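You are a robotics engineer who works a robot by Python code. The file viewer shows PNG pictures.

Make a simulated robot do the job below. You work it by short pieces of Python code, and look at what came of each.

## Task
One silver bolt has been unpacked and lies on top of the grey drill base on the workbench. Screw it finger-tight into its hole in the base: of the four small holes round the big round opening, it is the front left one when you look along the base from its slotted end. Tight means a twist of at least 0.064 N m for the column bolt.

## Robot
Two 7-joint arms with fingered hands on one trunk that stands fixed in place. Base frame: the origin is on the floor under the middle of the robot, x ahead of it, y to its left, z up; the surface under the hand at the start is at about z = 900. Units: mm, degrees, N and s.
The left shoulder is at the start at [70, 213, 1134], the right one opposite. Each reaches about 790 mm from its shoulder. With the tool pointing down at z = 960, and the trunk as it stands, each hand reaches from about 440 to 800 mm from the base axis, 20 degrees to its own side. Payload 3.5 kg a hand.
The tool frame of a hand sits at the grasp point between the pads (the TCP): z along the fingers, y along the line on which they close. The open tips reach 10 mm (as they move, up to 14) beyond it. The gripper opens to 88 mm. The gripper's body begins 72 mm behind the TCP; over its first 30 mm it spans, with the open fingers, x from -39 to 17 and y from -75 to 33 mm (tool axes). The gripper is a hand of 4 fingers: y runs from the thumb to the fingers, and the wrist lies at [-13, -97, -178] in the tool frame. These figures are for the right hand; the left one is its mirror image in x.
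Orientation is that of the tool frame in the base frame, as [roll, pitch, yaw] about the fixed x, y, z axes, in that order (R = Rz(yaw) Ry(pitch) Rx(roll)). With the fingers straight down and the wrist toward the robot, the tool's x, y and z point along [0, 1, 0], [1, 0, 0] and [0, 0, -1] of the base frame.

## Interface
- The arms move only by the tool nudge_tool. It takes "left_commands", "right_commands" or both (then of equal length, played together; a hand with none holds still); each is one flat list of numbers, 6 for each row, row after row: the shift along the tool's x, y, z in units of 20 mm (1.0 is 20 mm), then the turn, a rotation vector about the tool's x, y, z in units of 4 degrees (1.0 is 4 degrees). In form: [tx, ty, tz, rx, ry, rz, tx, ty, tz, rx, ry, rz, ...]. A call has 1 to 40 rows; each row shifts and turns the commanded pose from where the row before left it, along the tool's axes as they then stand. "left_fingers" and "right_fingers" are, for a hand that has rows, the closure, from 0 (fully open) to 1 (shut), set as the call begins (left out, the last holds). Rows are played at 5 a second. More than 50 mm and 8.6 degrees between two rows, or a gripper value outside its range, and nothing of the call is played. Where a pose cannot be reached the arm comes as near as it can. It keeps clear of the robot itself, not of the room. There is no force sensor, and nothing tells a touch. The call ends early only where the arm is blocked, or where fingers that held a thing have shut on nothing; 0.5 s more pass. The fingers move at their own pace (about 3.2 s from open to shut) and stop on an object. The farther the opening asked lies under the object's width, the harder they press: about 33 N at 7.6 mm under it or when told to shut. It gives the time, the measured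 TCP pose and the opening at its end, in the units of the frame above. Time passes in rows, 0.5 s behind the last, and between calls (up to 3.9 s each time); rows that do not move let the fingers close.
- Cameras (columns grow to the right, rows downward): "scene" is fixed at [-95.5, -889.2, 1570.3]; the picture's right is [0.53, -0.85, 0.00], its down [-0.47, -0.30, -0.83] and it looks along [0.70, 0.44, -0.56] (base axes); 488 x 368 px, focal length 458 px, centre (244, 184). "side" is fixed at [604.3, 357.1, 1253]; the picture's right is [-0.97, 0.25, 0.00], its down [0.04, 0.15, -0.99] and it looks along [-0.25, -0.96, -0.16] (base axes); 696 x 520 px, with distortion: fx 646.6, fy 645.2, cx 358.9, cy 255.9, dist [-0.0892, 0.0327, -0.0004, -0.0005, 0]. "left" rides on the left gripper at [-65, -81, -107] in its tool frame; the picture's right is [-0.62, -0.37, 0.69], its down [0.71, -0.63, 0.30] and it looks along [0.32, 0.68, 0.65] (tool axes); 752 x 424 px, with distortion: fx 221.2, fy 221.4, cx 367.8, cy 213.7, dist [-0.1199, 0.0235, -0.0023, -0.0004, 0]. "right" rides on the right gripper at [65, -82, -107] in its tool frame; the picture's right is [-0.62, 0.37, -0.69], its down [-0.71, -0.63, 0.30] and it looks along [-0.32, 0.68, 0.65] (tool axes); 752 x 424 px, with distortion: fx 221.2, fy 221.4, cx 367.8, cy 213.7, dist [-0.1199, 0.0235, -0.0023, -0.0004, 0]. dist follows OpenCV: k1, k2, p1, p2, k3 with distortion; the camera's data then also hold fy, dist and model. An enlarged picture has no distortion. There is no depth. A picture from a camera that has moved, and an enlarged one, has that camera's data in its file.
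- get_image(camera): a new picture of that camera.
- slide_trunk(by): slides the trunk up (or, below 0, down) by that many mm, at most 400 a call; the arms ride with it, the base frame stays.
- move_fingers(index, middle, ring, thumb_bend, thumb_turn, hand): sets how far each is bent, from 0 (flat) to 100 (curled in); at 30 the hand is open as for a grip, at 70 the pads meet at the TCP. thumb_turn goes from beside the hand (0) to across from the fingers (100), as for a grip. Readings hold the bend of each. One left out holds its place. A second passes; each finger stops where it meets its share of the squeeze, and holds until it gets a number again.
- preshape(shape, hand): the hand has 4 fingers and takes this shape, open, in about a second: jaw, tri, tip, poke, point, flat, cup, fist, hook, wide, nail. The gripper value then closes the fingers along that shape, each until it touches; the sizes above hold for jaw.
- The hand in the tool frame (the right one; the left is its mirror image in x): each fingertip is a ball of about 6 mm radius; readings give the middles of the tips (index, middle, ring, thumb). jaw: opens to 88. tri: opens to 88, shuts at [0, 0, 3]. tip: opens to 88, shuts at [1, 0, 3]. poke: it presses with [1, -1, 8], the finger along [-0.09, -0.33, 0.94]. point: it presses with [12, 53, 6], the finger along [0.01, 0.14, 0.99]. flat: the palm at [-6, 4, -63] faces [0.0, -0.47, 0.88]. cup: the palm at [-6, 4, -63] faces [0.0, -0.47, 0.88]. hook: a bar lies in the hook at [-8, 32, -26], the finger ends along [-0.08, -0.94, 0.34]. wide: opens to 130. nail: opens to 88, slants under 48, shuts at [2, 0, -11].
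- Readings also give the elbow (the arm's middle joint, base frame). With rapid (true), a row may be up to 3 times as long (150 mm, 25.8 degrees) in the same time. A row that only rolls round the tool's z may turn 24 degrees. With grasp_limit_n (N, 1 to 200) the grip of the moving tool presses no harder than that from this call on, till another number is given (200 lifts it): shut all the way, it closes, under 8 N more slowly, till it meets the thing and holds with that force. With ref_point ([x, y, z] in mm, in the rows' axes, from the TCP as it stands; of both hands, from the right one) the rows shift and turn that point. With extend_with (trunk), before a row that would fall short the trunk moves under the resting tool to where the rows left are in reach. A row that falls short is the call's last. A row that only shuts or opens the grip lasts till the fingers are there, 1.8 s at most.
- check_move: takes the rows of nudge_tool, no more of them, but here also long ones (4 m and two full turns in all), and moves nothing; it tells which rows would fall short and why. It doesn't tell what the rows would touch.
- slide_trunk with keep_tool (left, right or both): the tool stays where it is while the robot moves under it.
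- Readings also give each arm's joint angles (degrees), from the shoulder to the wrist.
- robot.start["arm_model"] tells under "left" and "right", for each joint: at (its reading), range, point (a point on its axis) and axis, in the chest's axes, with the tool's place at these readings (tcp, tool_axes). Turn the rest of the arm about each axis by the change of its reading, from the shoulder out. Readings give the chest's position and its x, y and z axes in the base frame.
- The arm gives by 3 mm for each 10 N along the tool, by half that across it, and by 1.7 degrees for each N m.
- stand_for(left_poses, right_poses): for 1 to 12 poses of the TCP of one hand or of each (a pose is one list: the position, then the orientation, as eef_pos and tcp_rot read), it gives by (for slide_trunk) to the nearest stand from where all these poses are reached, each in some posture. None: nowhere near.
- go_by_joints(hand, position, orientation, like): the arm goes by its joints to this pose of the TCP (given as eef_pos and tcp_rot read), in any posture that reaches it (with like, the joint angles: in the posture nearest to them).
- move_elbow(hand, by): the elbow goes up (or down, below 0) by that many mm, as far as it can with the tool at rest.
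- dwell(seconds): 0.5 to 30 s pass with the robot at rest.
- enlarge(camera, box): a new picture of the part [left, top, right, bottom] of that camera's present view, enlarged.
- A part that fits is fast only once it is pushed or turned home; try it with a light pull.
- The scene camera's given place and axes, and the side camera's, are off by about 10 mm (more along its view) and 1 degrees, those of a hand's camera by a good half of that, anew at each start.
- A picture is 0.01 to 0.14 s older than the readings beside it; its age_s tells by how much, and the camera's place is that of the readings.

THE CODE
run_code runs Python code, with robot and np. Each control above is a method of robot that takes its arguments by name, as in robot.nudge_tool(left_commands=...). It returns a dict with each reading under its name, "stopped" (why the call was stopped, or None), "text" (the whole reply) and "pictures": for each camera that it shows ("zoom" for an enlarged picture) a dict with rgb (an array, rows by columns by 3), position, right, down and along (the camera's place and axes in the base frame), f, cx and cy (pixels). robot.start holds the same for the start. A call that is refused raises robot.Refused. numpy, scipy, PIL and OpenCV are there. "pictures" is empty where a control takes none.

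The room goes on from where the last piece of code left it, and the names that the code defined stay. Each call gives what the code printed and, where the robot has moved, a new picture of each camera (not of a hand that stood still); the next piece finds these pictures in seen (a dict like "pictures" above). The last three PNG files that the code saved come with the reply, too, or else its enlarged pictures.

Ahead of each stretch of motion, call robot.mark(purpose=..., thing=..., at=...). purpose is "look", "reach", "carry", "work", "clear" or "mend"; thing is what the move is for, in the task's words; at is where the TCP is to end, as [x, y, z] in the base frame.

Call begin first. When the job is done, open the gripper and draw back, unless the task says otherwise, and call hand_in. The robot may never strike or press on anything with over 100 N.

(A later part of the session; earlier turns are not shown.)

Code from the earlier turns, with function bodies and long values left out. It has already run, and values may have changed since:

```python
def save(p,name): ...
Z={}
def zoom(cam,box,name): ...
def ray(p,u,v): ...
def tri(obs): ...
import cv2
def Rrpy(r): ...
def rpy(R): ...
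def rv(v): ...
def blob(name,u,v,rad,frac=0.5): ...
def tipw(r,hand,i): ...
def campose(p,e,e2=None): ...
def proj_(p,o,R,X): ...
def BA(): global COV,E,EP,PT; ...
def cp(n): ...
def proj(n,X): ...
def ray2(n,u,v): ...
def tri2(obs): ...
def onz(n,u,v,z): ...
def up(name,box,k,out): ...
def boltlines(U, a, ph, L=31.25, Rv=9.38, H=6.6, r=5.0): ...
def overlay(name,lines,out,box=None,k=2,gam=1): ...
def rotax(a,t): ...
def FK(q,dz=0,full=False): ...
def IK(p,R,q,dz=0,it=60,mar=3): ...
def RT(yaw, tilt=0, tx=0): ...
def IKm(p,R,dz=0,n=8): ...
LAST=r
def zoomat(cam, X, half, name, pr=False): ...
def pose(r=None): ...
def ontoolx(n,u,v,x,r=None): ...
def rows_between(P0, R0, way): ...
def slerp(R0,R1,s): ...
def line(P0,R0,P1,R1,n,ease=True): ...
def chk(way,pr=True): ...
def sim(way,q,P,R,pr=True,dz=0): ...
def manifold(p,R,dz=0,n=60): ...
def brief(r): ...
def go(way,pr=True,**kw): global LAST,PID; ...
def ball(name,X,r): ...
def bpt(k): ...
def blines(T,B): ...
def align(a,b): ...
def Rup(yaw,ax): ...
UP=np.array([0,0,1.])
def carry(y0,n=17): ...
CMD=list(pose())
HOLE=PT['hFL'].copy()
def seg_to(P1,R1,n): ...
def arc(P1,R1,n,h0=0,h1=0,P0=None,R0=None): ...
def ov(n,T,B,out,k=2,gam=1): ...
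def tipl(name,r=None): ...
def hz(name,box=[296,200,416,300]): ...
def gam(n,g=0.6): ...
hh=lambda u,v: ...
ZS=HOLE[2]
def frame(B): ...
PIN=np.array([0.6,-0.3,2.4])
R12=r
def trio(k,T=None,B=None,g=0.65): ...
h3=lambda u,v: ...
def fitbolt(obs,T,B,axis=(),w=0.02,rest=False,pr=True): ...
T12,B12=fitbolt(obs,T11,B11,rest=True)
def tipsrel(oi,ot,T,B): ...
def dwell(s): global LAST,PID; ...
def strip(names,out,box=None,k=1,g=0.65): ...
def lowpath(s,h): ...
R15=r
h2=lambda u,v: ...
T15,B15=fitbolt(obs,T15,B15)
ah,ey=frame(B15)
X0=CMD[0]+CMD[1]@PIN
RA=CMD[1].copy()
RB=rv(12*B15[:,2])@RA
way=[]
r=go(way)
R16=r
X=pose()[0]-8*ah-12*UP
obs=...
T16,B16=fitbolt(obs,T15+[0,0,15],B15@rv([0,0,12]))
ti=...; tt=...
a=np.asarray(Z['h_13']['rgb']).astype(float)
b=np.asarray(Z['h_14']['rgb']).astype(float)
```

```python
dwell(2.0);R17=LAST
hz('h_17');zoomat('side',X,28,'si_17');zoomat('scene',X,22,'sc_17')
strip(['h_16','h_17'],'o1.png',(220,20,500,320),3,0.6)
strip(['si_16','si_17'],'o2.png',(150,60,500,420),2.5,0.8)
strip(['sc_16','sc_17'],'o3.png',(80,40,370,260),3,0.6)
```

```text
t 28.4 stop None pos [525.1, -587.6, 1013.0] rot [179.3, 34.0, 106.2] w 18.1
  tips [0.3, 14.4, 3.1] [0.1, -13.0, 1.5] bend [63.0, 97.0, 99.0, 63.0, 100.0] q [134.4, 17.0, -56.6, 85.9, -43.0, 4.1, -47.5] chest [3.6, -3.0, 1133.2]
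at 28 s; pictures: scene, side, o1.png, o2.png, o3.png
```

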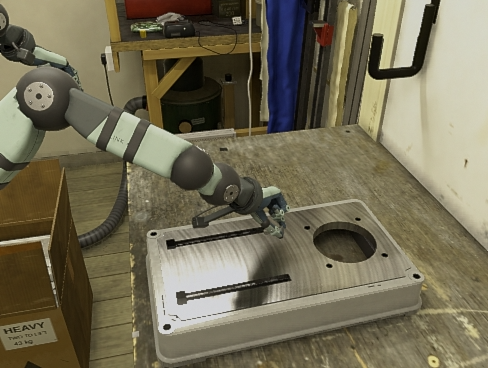

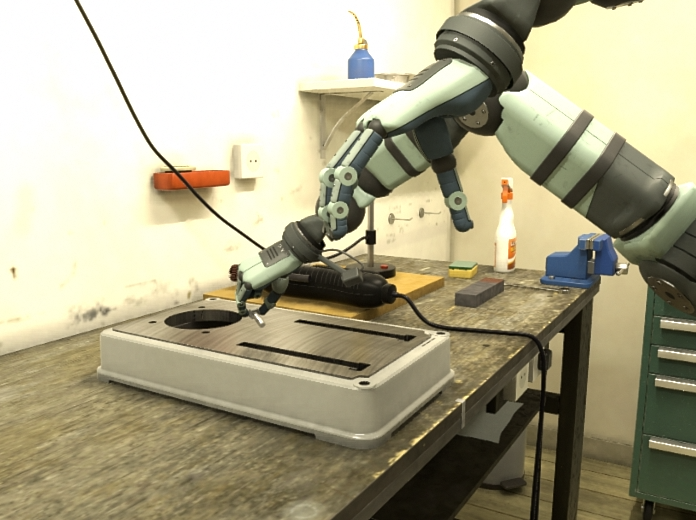

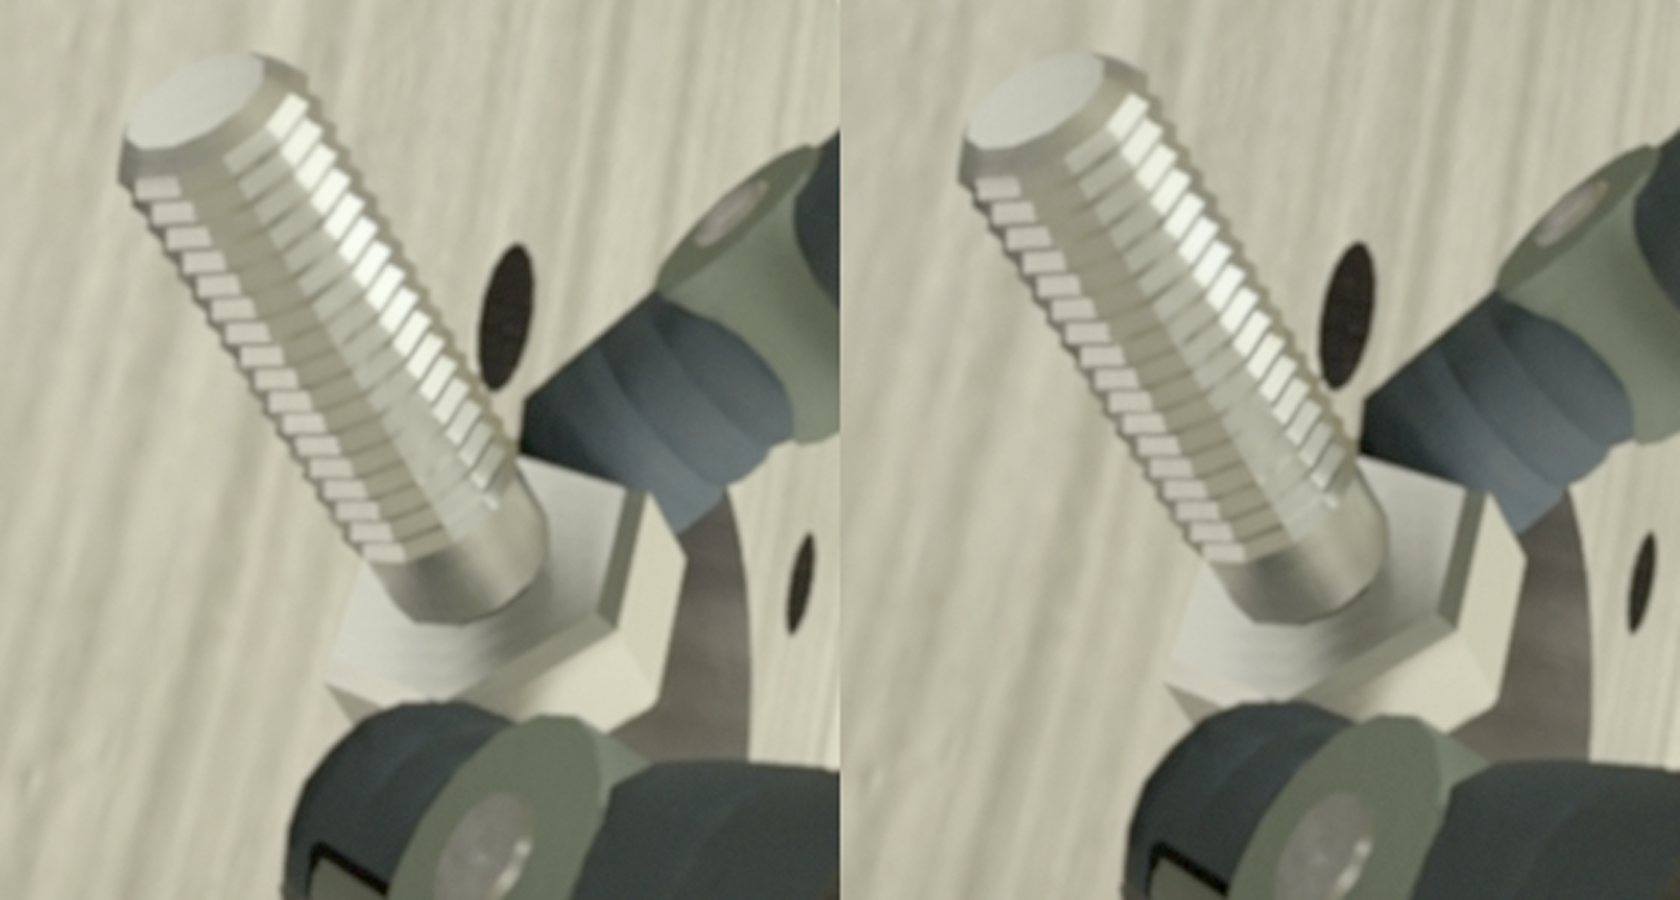

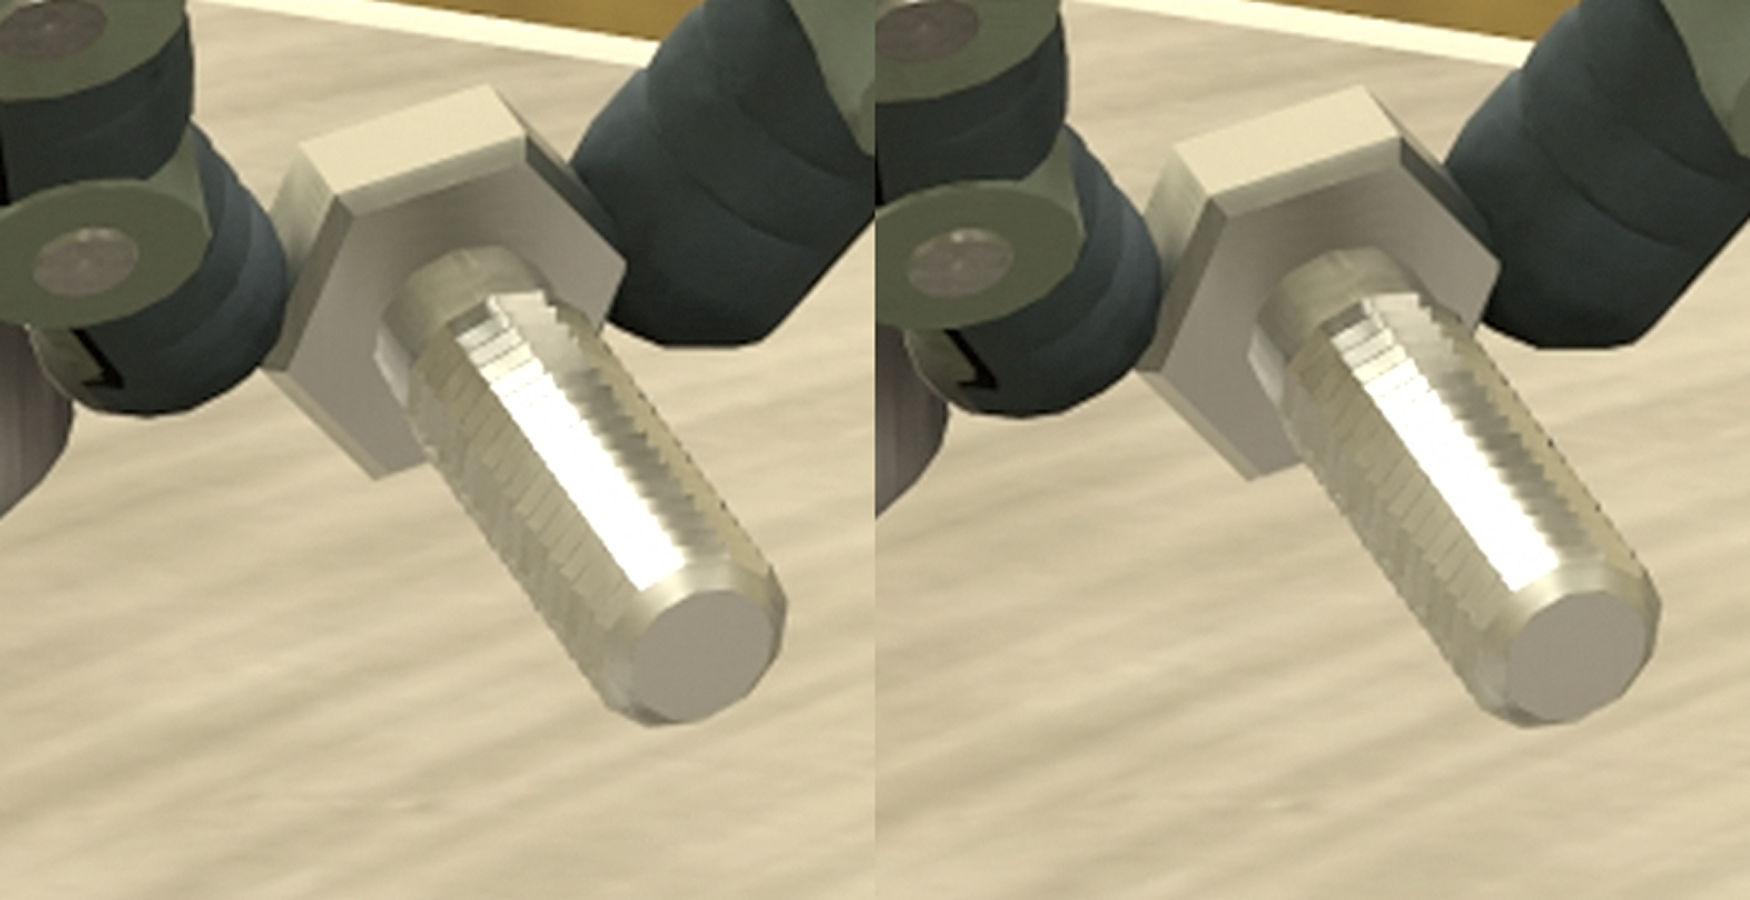

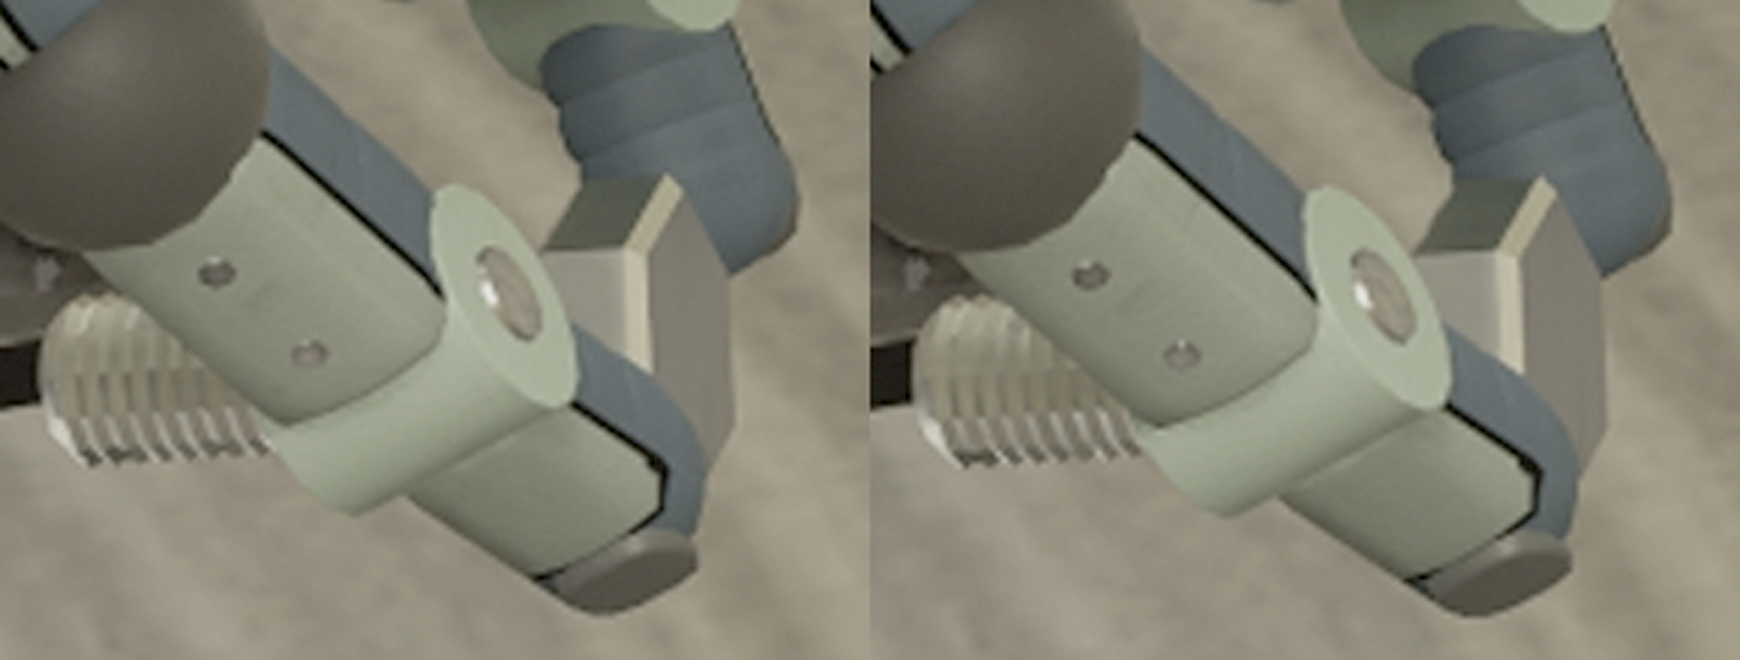

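```python
X0=CMD[0]+CMD[1]@PIN
R1=RT(106.2,18);X1=np.array([513,-606,X0[2]+2])
way=line(CMD[0],CMD[1],X1-R1@PIN,R1,4)
chk(way)
robot.mark(purpose='carry',thing='silver bolt',at=[513.,-606.,1015.])
r=go(way);hz('h_18')
r=go([tuple(CMD)]*3,right_fingers=1.0,grasp_limit_n=2);R19=r
X=pose()[0]-6*ah-16*UP
hz('h_19');zoomat('side',X,28,'si_19');zoomat('scene',X,22,'sc_19')
strip(['h_18','h_19'],'o1.png',(150,0,520,380),2,0.6)
```

```text
every row is in reach
t 29.6 stop None pos [511.8, -606.2, 1015.3] rot [-179.8, 18.1, 106.3] w 18.1
  tips [0.3, 14.4, 3.1] [0.1, -13.0, 1.5] bend [63.0, 97.0, 99.0, 63.0, 100.0] q [135.9, 31.3, -53.8, 66.2, -50.7, -18.2, -37.3] chest [3.4, -3.3, 1133.6]
  err [-1.4 -0.4 -0.3] [-0.15  0.15  0.04]
t 30.6 stop None pos [512.0, -606.3, 1015.1] rot [-179.9, 18.2, 106.2] w 15.7
  tips [0.3, 14.4, 3.1] [-0.7, -12.9, 2.0] bend [63.0, 97.0, 98.0, 64.0, 100.0] q [135.8, 31.3, -53.7, 66.2, -50.6, -18.1, -37.3] chest [3.6, -3.1, 1133.6]
  err [-1.2 -0.5 -0.5] [-0.22  0.04 -0.03]
at 31 s; pictures: scene, right, side, si_19.png, sc_19.png, o1.png
```

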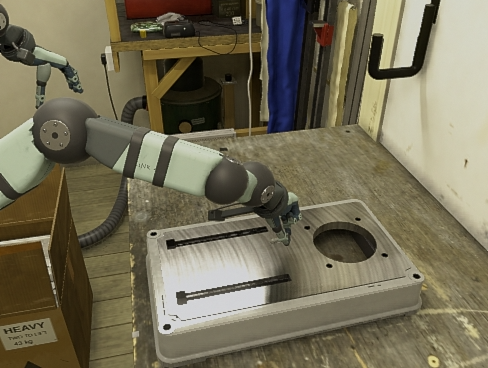

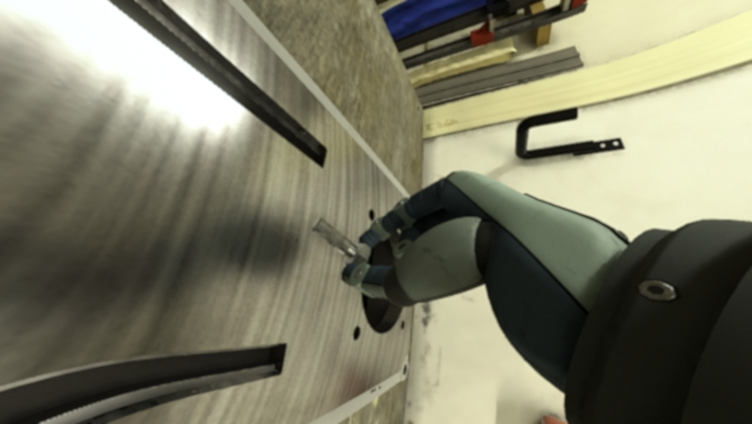

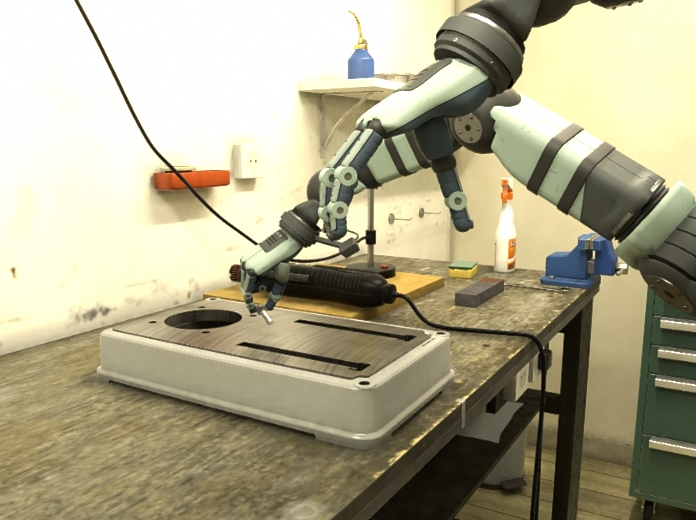

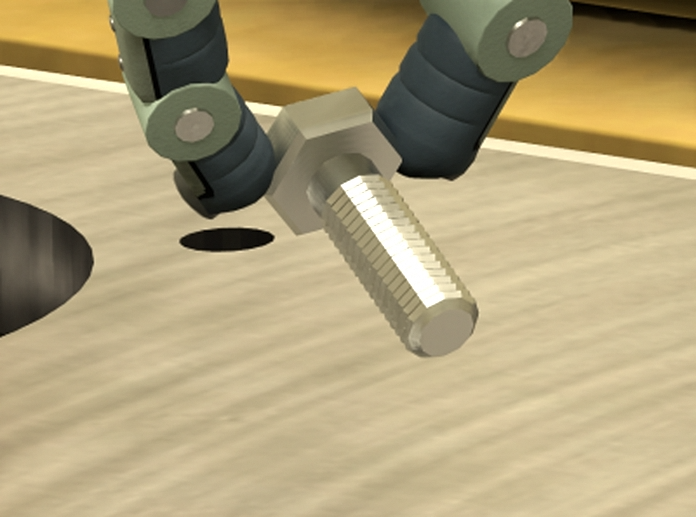

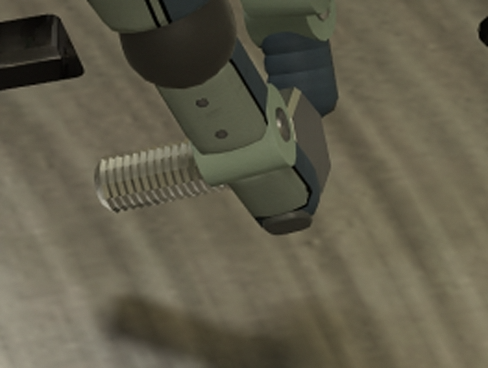

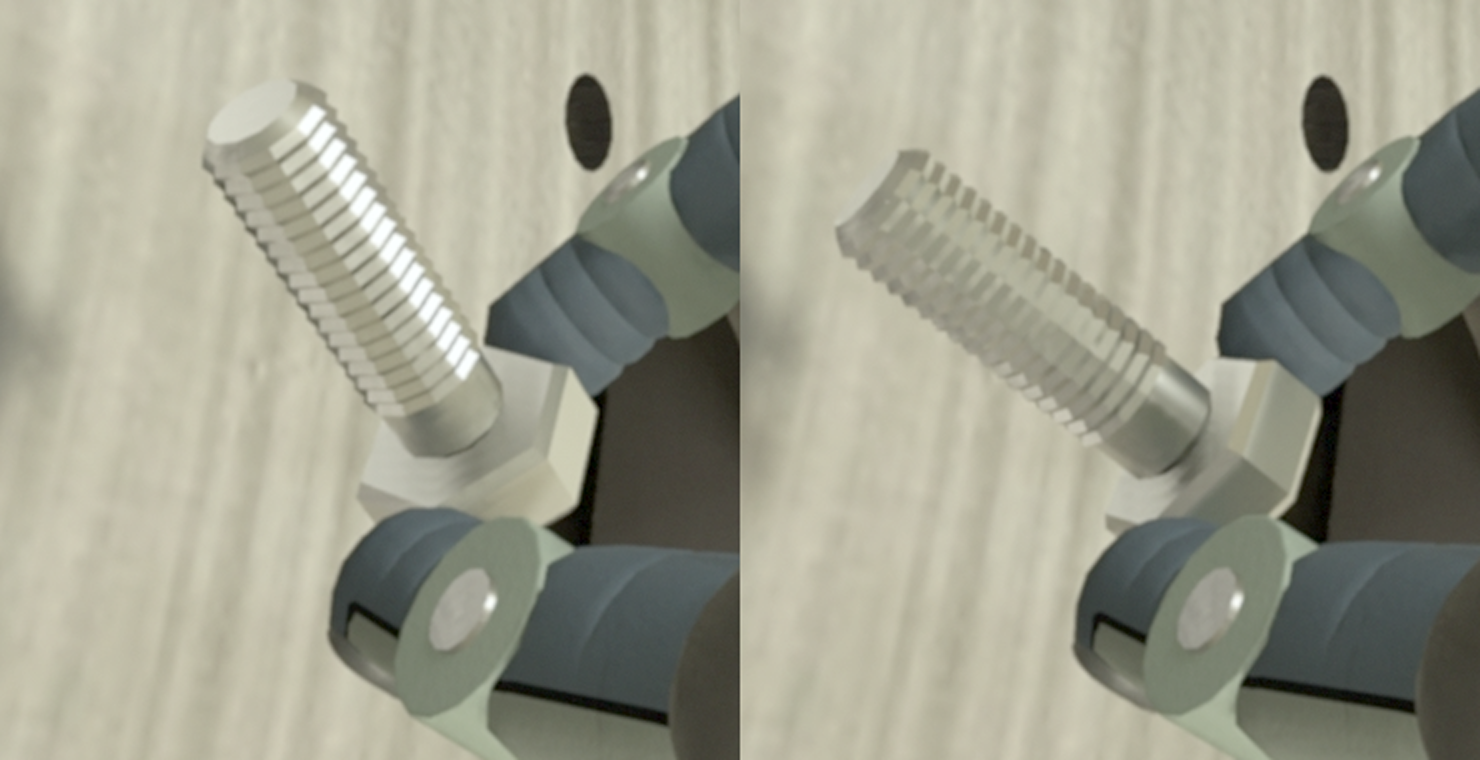

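```python
g2=lambda u,v:(150+(u-740)/2,v/2)
obs=[('si_19','tip',445,333),('si_19',(0,0),373,112),('si_19',(0,1),357,87),('si_19',(-1,0),304,137),('si_19',(-1,1),283,106),('si_19',(3,0),297,235),('si_19',(1,0),402,160),
('h_19','tip')+g2(869,190),('h_19',(0,0))+g2(1241,457),('h_19',(0,1))+g2(1287,493),('h_19',(2,0))+g2(1107,526),('h_19',(-1,0))+g2(1275,360),('h_19',(-1,1))+g2(1315,392),('sc_19',(-1,1),295,87.5)]
T19,B19=fitbolt(obs,T16+[-12,-18,-2],B16)
ti,tt=tipsrel([('si_19',227,165),('h_19',)+g2(1290,335),('sc_19',306,88)],[('si_19',429,125),('h_19',)+g2(1165,612),('sc_19',280,185)],T19,B19)
print(pose()[1].T@B19[:,2])
```

```text
fit res [ 0.24  0.29  0.06  0.07 -0.12  0.17 -0.47 -0.67 -0.01  0.15 -0.37  0.41  0.53 -0.44 -0.14 -0.07 -0.09 -0.13  0.11  0.07 -0.12 -0.14 -0.13 -0.06
  0.34  0.41 -0.06  0.02] cam [-0.51  0.96 -0.75]
tip [ 500.99 -577.8   994.8 ] elev 24.5 az -69.7 phase 22.8 head [ 512.19 -608.   1009.47]
(array([ 524.91, -603.65, 1011.44]), [0.36, 0.11, 0.25]) level [ 0.3 13.4  2. ] bolt [ -3.7 -13.   36.5]
(array([ 498.7 , -612.25, 1012.44]), [0.13, 0.57, 0.45]) level [ -0.7 -14.1   3. ] bolt [ 8.2 11.9 36. ]
[-0.99172888  0.06560365 -0.1103177 ]
at 31 s; pictures: none, as the robot has not moved
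```

```python
X0=CMD[0]+CMD[1]@PIN
R1=RT(85,-22);X1=X0-8*UP
way=line(CMD[0],CMD[1],X1-R1@PIN,R1,10)
chk(way)
r=go(way);R20=r
ah=rv([0,0,-21])@ah
X=pose()[0]-10*ah-10*UP
hz('h_20');zoomat('side',X,28,'si_20');zoomat('scene',X,22,'sc_20')
def trio(k,T=None,B=None,g=0.65):
    L=lambda n:(blines(T,B) if T is not None else [])+tipl(n)
    overlay('si_%s'%k,L('si_%s'%k),'o1.png',None,2,0.8);overlay('h_%s'%k,L('h_%s'%k),'o2.png',(60,60,540,400),3,g);overlay('sc_%s'%k,L('sc_%s'%k),'o3.png',None,2,g)
h3=lambda u,v:(60+u/3,60+v/3)
trio(20)
```

```text
every row is in reach
t 33.1 stop None pos [512.5, -608.4, 1005.5] rot [179.7, -22.0, 85.2] w 16.8
  tips [0.3, 14.4, 3.1] [0.1, -12.9, 1.5] bend [63.0, 96.0, 98.0, 63.0, 100.0] q [123.1, 60.7, -1.7, 31.7, -34.7, -63.0, -13.8] chest [3.4, -3.6, 1133.6]
  err [-0.7 -0.9 -1.6] [-0.02 -0.28  0.09]
at 33 s; pictures: scene, right, side, o1.png, o2.png, o3.png
```

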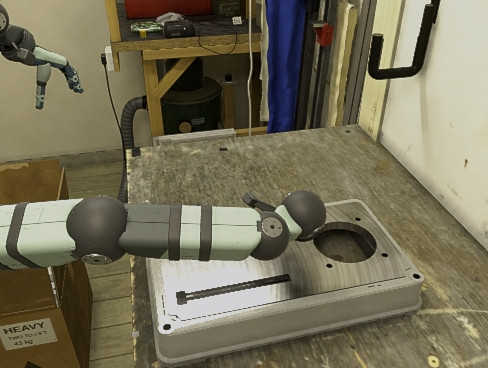

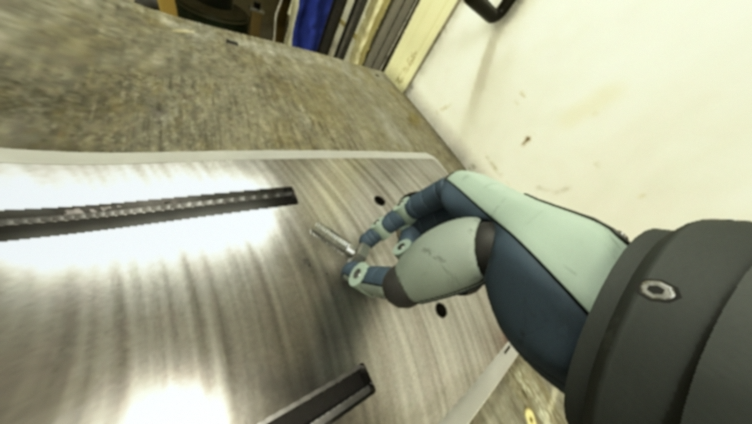

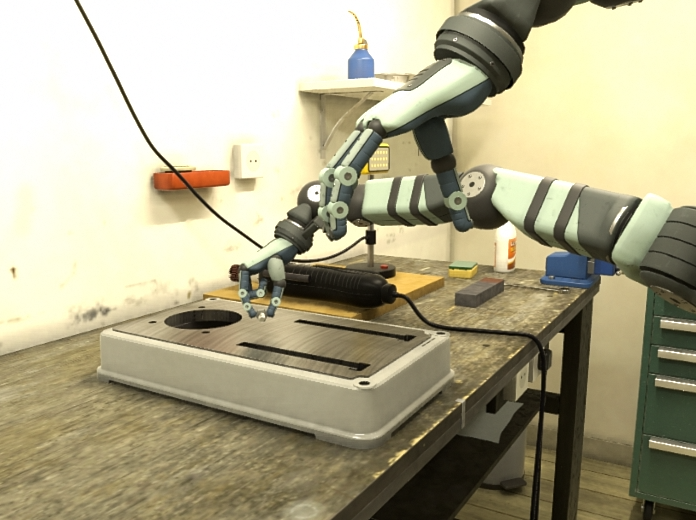

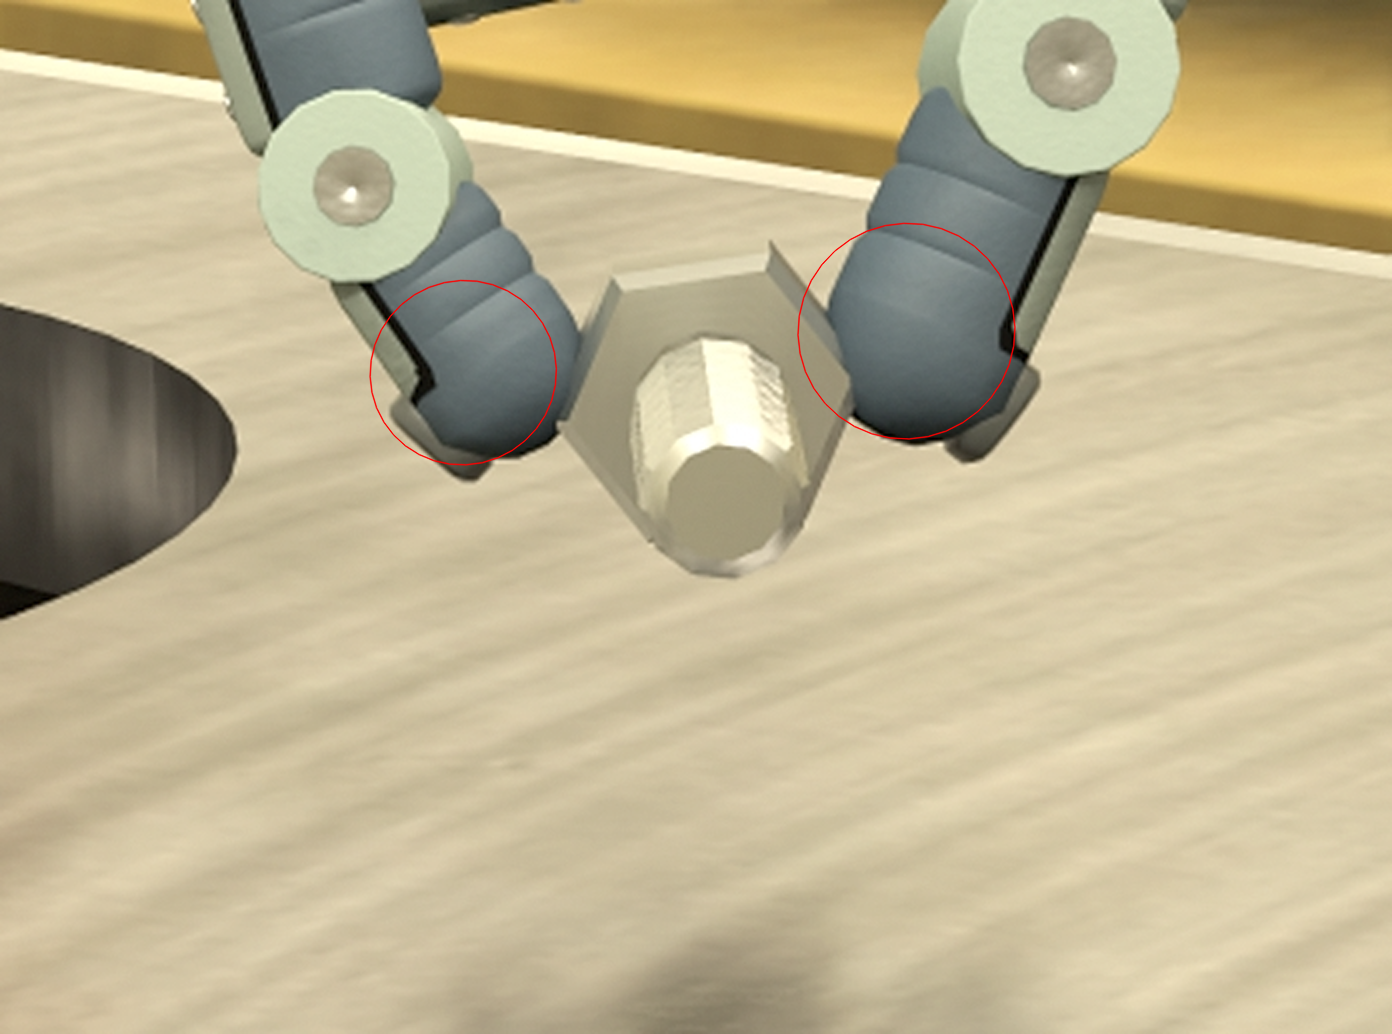

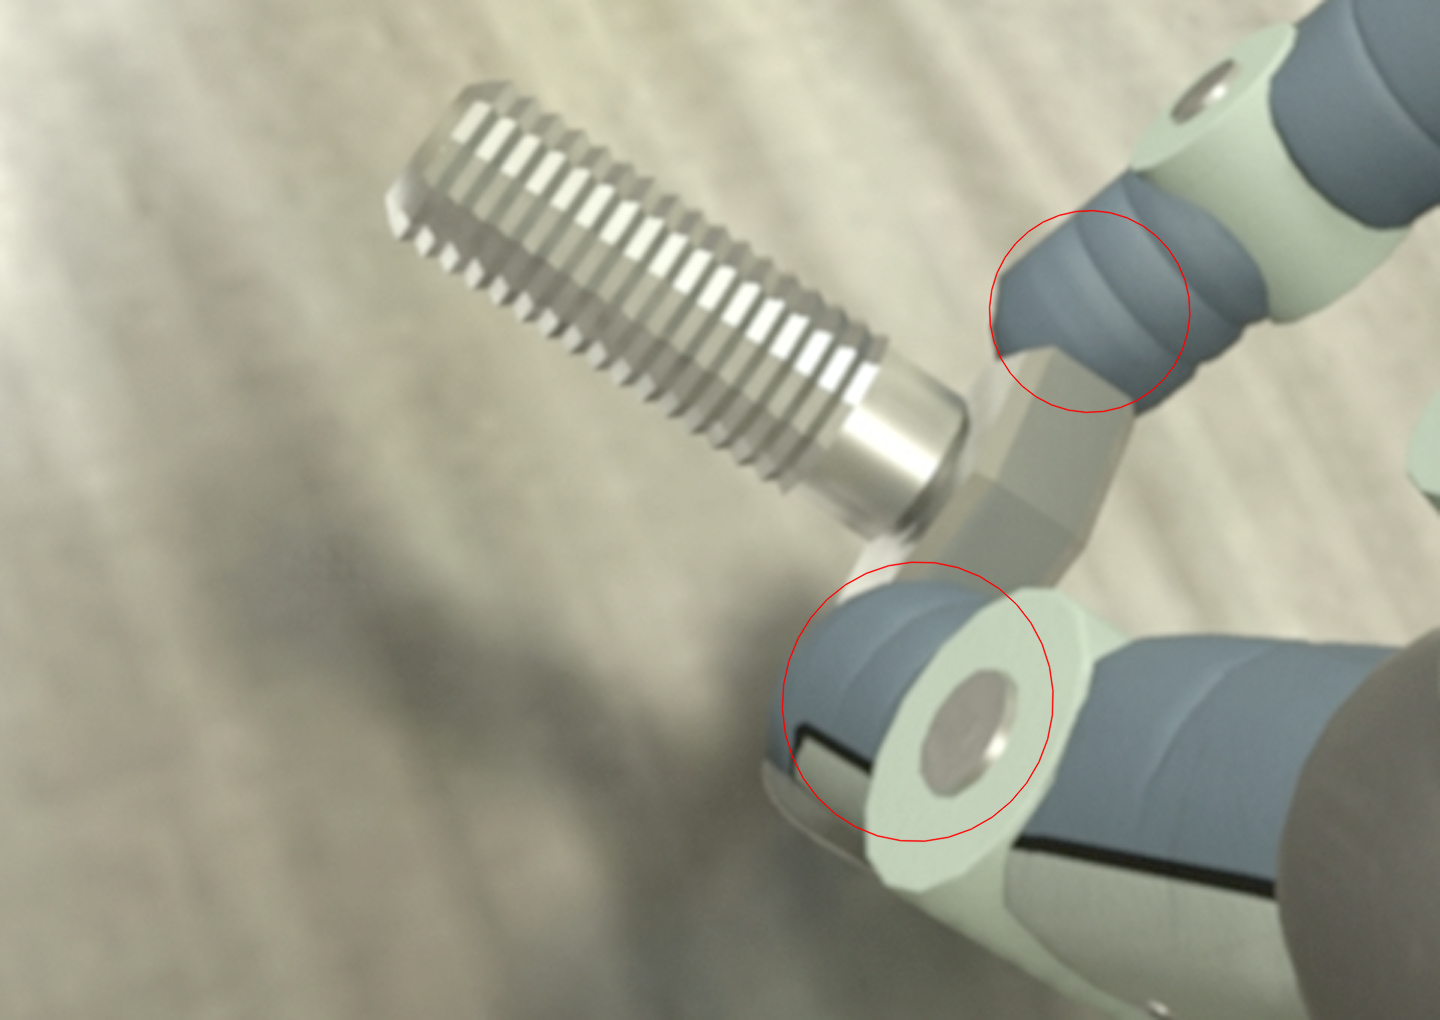

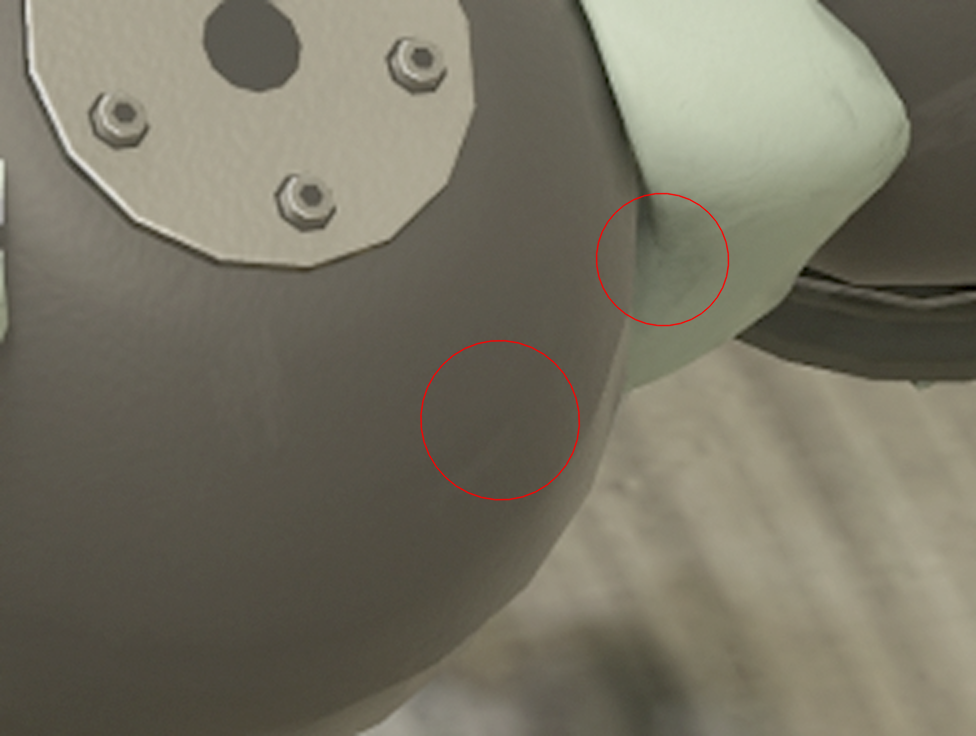

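```python
obs=[('si_20','tip',362.5,251.5),('si_20',(0,0),384,126),('si_20',(-1,0),306,139),('si_20',(-2,0),278,213),('si_20',(3,0),326,271.5),
('h_20','tip')+h3(424,143),('h_20',(0,0))+h3(992,485),('h_20',(0,1))+h3(1073,533),('h_20',(-1,0))+h3(1056,346),('h_20',(-1,1))+h3(1131,399)]
T20,B20=fitbolt(obs,T19+[12,5,12],rv([0,0,-21])@B19@rv([0,-30,0]))
ti,tt=tipsrel([('si_20',245,183),('h_20',)+h3(1093,318)],[('si_20',466.5,167.5),('h_20',)+h3(905,725)],T20,B20)
print(pose()[1].T@B20[:,2],(ti+tt)/2-ZS*UP,CMD[0]+CMD[1]@PIN-ZS*UP)
X0=CMD[0]+CMD[1]@PIN
for y in(85,78,70):
    R1=RT(y,-38);X1=X0-17*UP
    print(y);chk(line(CMD[0],CMD[1],X1-R1@PIN,R1,5)+[(X1+20*UP,RT(y+8,-15)),(HOLE+42*UP,RT(125,42)),(HOLE+22*UP,RT(125,42)),(HOLE+22*UP,RT(55,42))])
```

```text
fit res [ 0.05  0.05  0.13 -0.05 -0.05 -0.04 -0.22 -0.1   0.05  0.1   0.04 -0.04  0.04 -0.27  0.17  0.15 -0.25  0.08 -0.04  0.13] cam [-0.45  0.53  0.05]
tip [ 514.6  -571.54 1003.24] elev -3.5 az -94.3 phase 23.0 head [ 511.94 -606.78 1001.06]
(array([ 525.41, -608.15, 1003.19]), [0.09, 0.09]) level [ 0.4 13.5  2.1] bolt [ -3.3 -13.3  35.6]
(array([ 497.91, -606.4 , 1003.67]), [0.22, 0.22]) level [  0.7 -14.    2.6] bolt [ 7.9 11.9 35.9]
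[-0.94854218  0.00982861 -0.31649822] [ 511.66      -607.275       25.6284426] [ 513.         -606.           27.34319369]
85
right hand would fall short: row 4, 5 (row 4: the arm is stretched; short by 3.0 mm and 4.0 degrees; another posture of the arm reaches the last pose; with extend_with the robot looks for a place from which the rows are in reach)
78
every row is in reach
70
every row is in reach
at 33 s; pictures: scene, side
```

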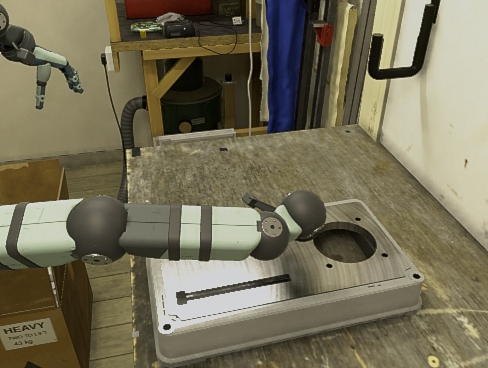

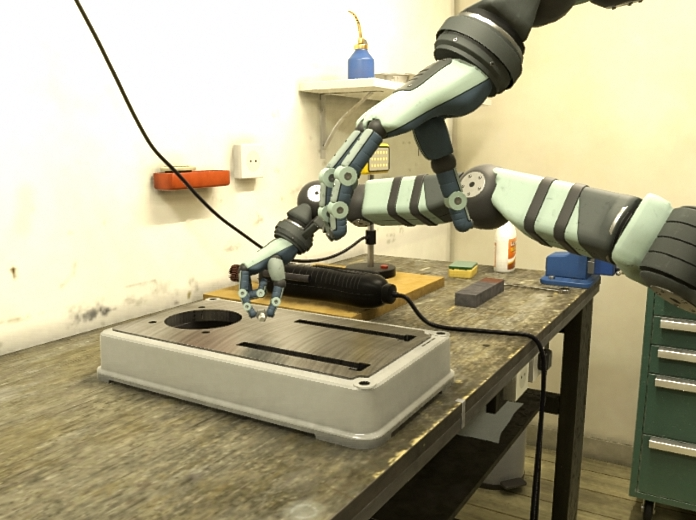

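```python
r=go([tuple(CMD)]*3,right_fingers=1.0,grasp_limit_n=1.3);R21=r
hz('h_21');zoomat('side',X,28,'si_21')
strip(['h_20','h_21'],'o1.png',(130,60,520,380),2,0.7);strip(['si_20','si_21'],'o2.png',(170,80,560,500),2,0.8)
```

```text
t 34.6 stop None pos [512.0, -607.9, 1005.5] rot [179.9, -22.2, 85.1] w 14.3
  tips [0.3, 14.4, 3.1] [1.2, -12.5, 2.8] bend [62.0, 95.0, 97.0, 64.0, 100.0] q [123.2, 60.7, -1.9, 31.8, -34.7, -63.1, -13.7] chest [3.4, -3.5, 1133.6]
  err [-1.2 -0.4 -1.6] [ 0.19 -0.11  0.06]
at 35 s; pictures: scene, side, si_21.png, o1.png, o2.png
```

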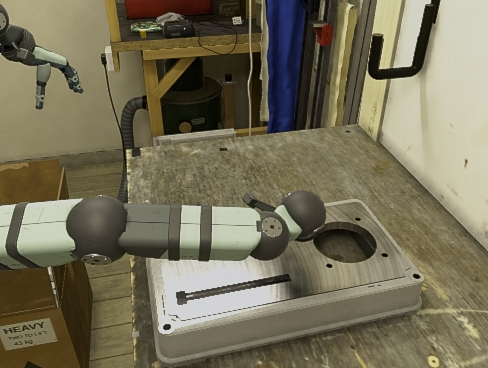

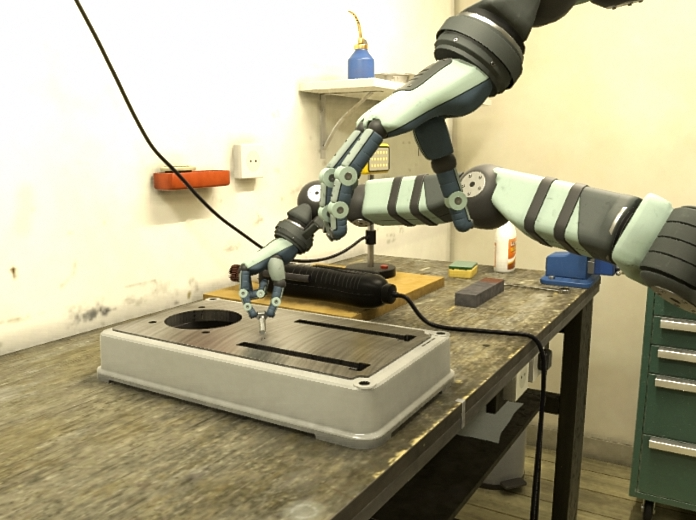

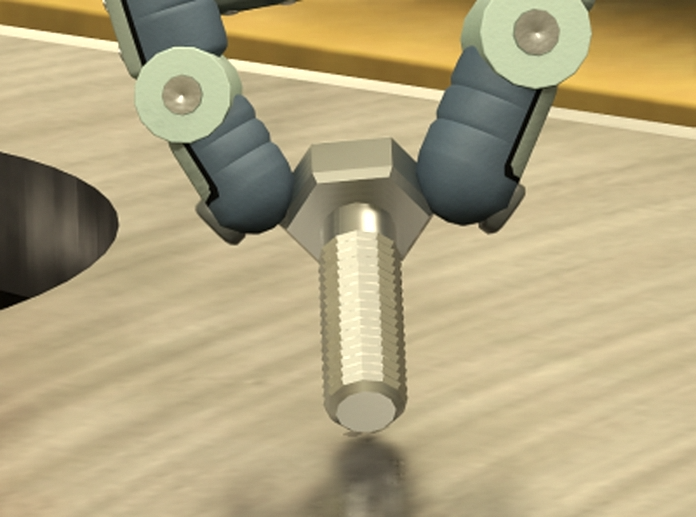

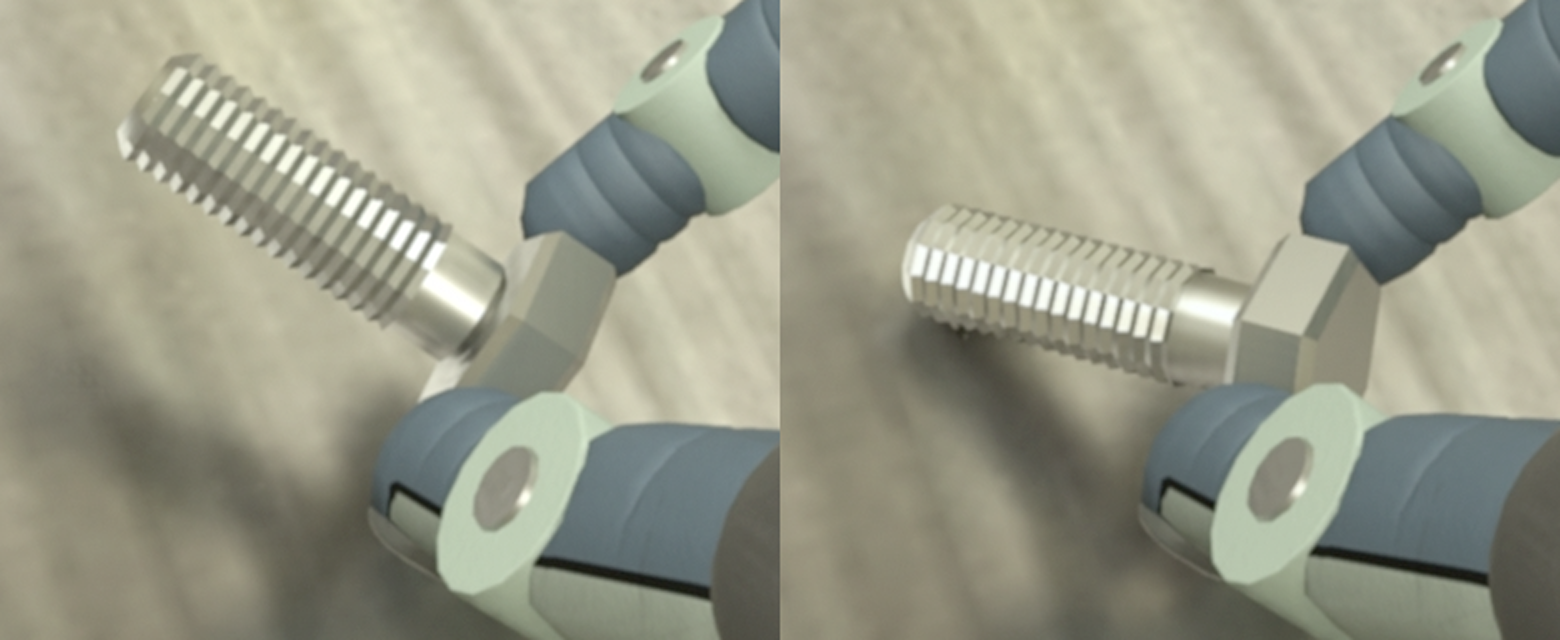

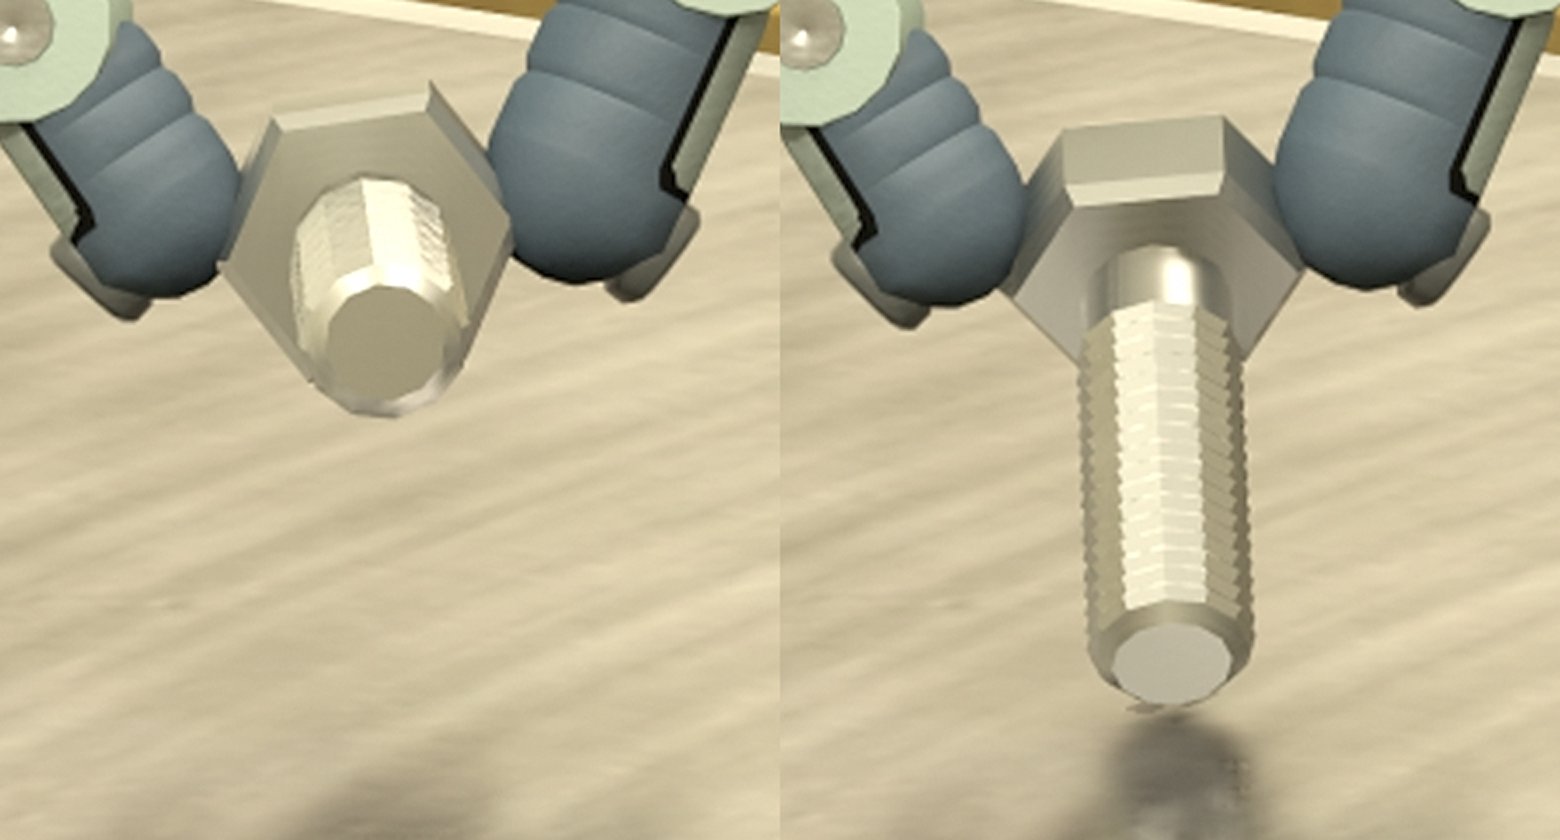

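```python
s2=lambda u,v:(170+(u-780)/2,80+v/2);g2=lambda u,v:(130+(u-780)/2,60+v/2)
obs=[('si_21','tip')+s2(1172,663),('si_21',(0,0))+s2(1224,173),('si_21',(0,1))+s2(1223,116),('si_21',(-1,0))+s2(1065,185),('si_21',(-1,1))+s2(1064,129),('si_21',(-2,0))+s2(1001,292),('si_21',(1,0))+s2(1308,266),
('h_21',(0,0))+g2(1240,318),('h_21',(0,1))+g2(1301,335),('h_21',(-1,0))+g2(1293,234),('h_21',(-1,1))+g2(1349,246),('h_21','tip')+g2(921,255)]
T21,B21=fitbolt(obs,T20+[0,-4,-20],B20@rv([0,30,0]))
ti,tt=tipsrel([('si_21',)+s2(932,213),('h_21',)+g2(1369,216)],[('si_21',)+s2(1382,181),('h_21',)+g2(1237,477)],T21,B21)
print(pose()[1].T@B21[:,2])
d=(tt-ti)/np.linalg.norm(tt-ti);n=np.cross(d,B21[:,2]);print('offset',(ti-T21)@n/np.linalg.norm(n))
```

```text
fit res [ 0.08 -0.    0.06  0.01 -0.07 -0.08 -0.05  0.16 -0.13  0.01 -0.35  0.02  0.43 -0.17 -0.03  0.14  0.07  0.12 -0.3  -0.15  0.    0.08  0.21 -0.14] cam [-0.47  0.54  0.29]
tip [ 514.14 -576.82  981.89] elev 30.2 az -94.6 phase 26.2 head [ 511.69 -607.33  999.68]
(array([ 525.17, -607.92, 1002.67]), [0.1, 0.1]) level [-0.5 13.5  3. ] bolt [ -3.4 -13.4  36.5]
(array([ 497.59, -605.2 , 1003.62]), [0.11, 0.11]) level [ -1.  -14.2   3.9] bolt [ 9.8 11.  36.5]
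[-0.61067292  0.00613797 -0.79185915]
offset 3.354921488948107
at 35 s; pictures: none, as the robot has not moved
```

```python
ah,ey=frame(B21)
X0=CMD[0]+CMD[1]@PIN;RA=CMD[1].copy();R1=RT(83,-33)
way=[]
for s_ in(0.2,0.5,0.8,1):
    an=np.radians(43-21.5*s_);R=slerp(RA,R1,s_)
    Xp=X0+(36.7*np.cos(an)-26.85)*ah+(36.7*np.sin(an)-25.03)*UP;way.append((Xp-R@PIN,R))
way+=[(Xp-2.2*UP-R1@PIN,R1),(Xp-3.8*UP-R1@PIN,R1)]
c=chk(way)
if 'every row' in c['text']:
    robot.mark(purpose='mend',thing='silver bolt',at=[float(x) for x in way[-1][0].round(0)])
    r=go(way);R22=r
    X=pose()[0]-12*ah-3*UP
    hz('h_22');zoomat('side',X,25,'si_22')
    overlay('si_22',tipl('si_22'),'o1.png',None,2,0.8);overlay('h_22',tipl('h_22'),'o2.png',(60,60,540,400),3,0.7)
```

```text
every row is in reach
t 36.5 stop None pos [510.2, -614.1, 991.2] rot [-180.0, -32.9, 82.9] w 14.8
  tips [0.3, 14.4, 3.1] [0.1, -12.9, 1.9] bend [62.0, 95.0, 97.0, 63.0, 100.0] q [96.5, 60.1, 41.8, 9.9, -3.8, -81.3, -36.3] chest [3.2, -2.7, 1134.1]
  err [-2.3  1.  -0.3] [-0.1   0.01 -0.1 ]
at 36 s; pictures: scene, right, side, si_22.png, o1.png, o2.png
```

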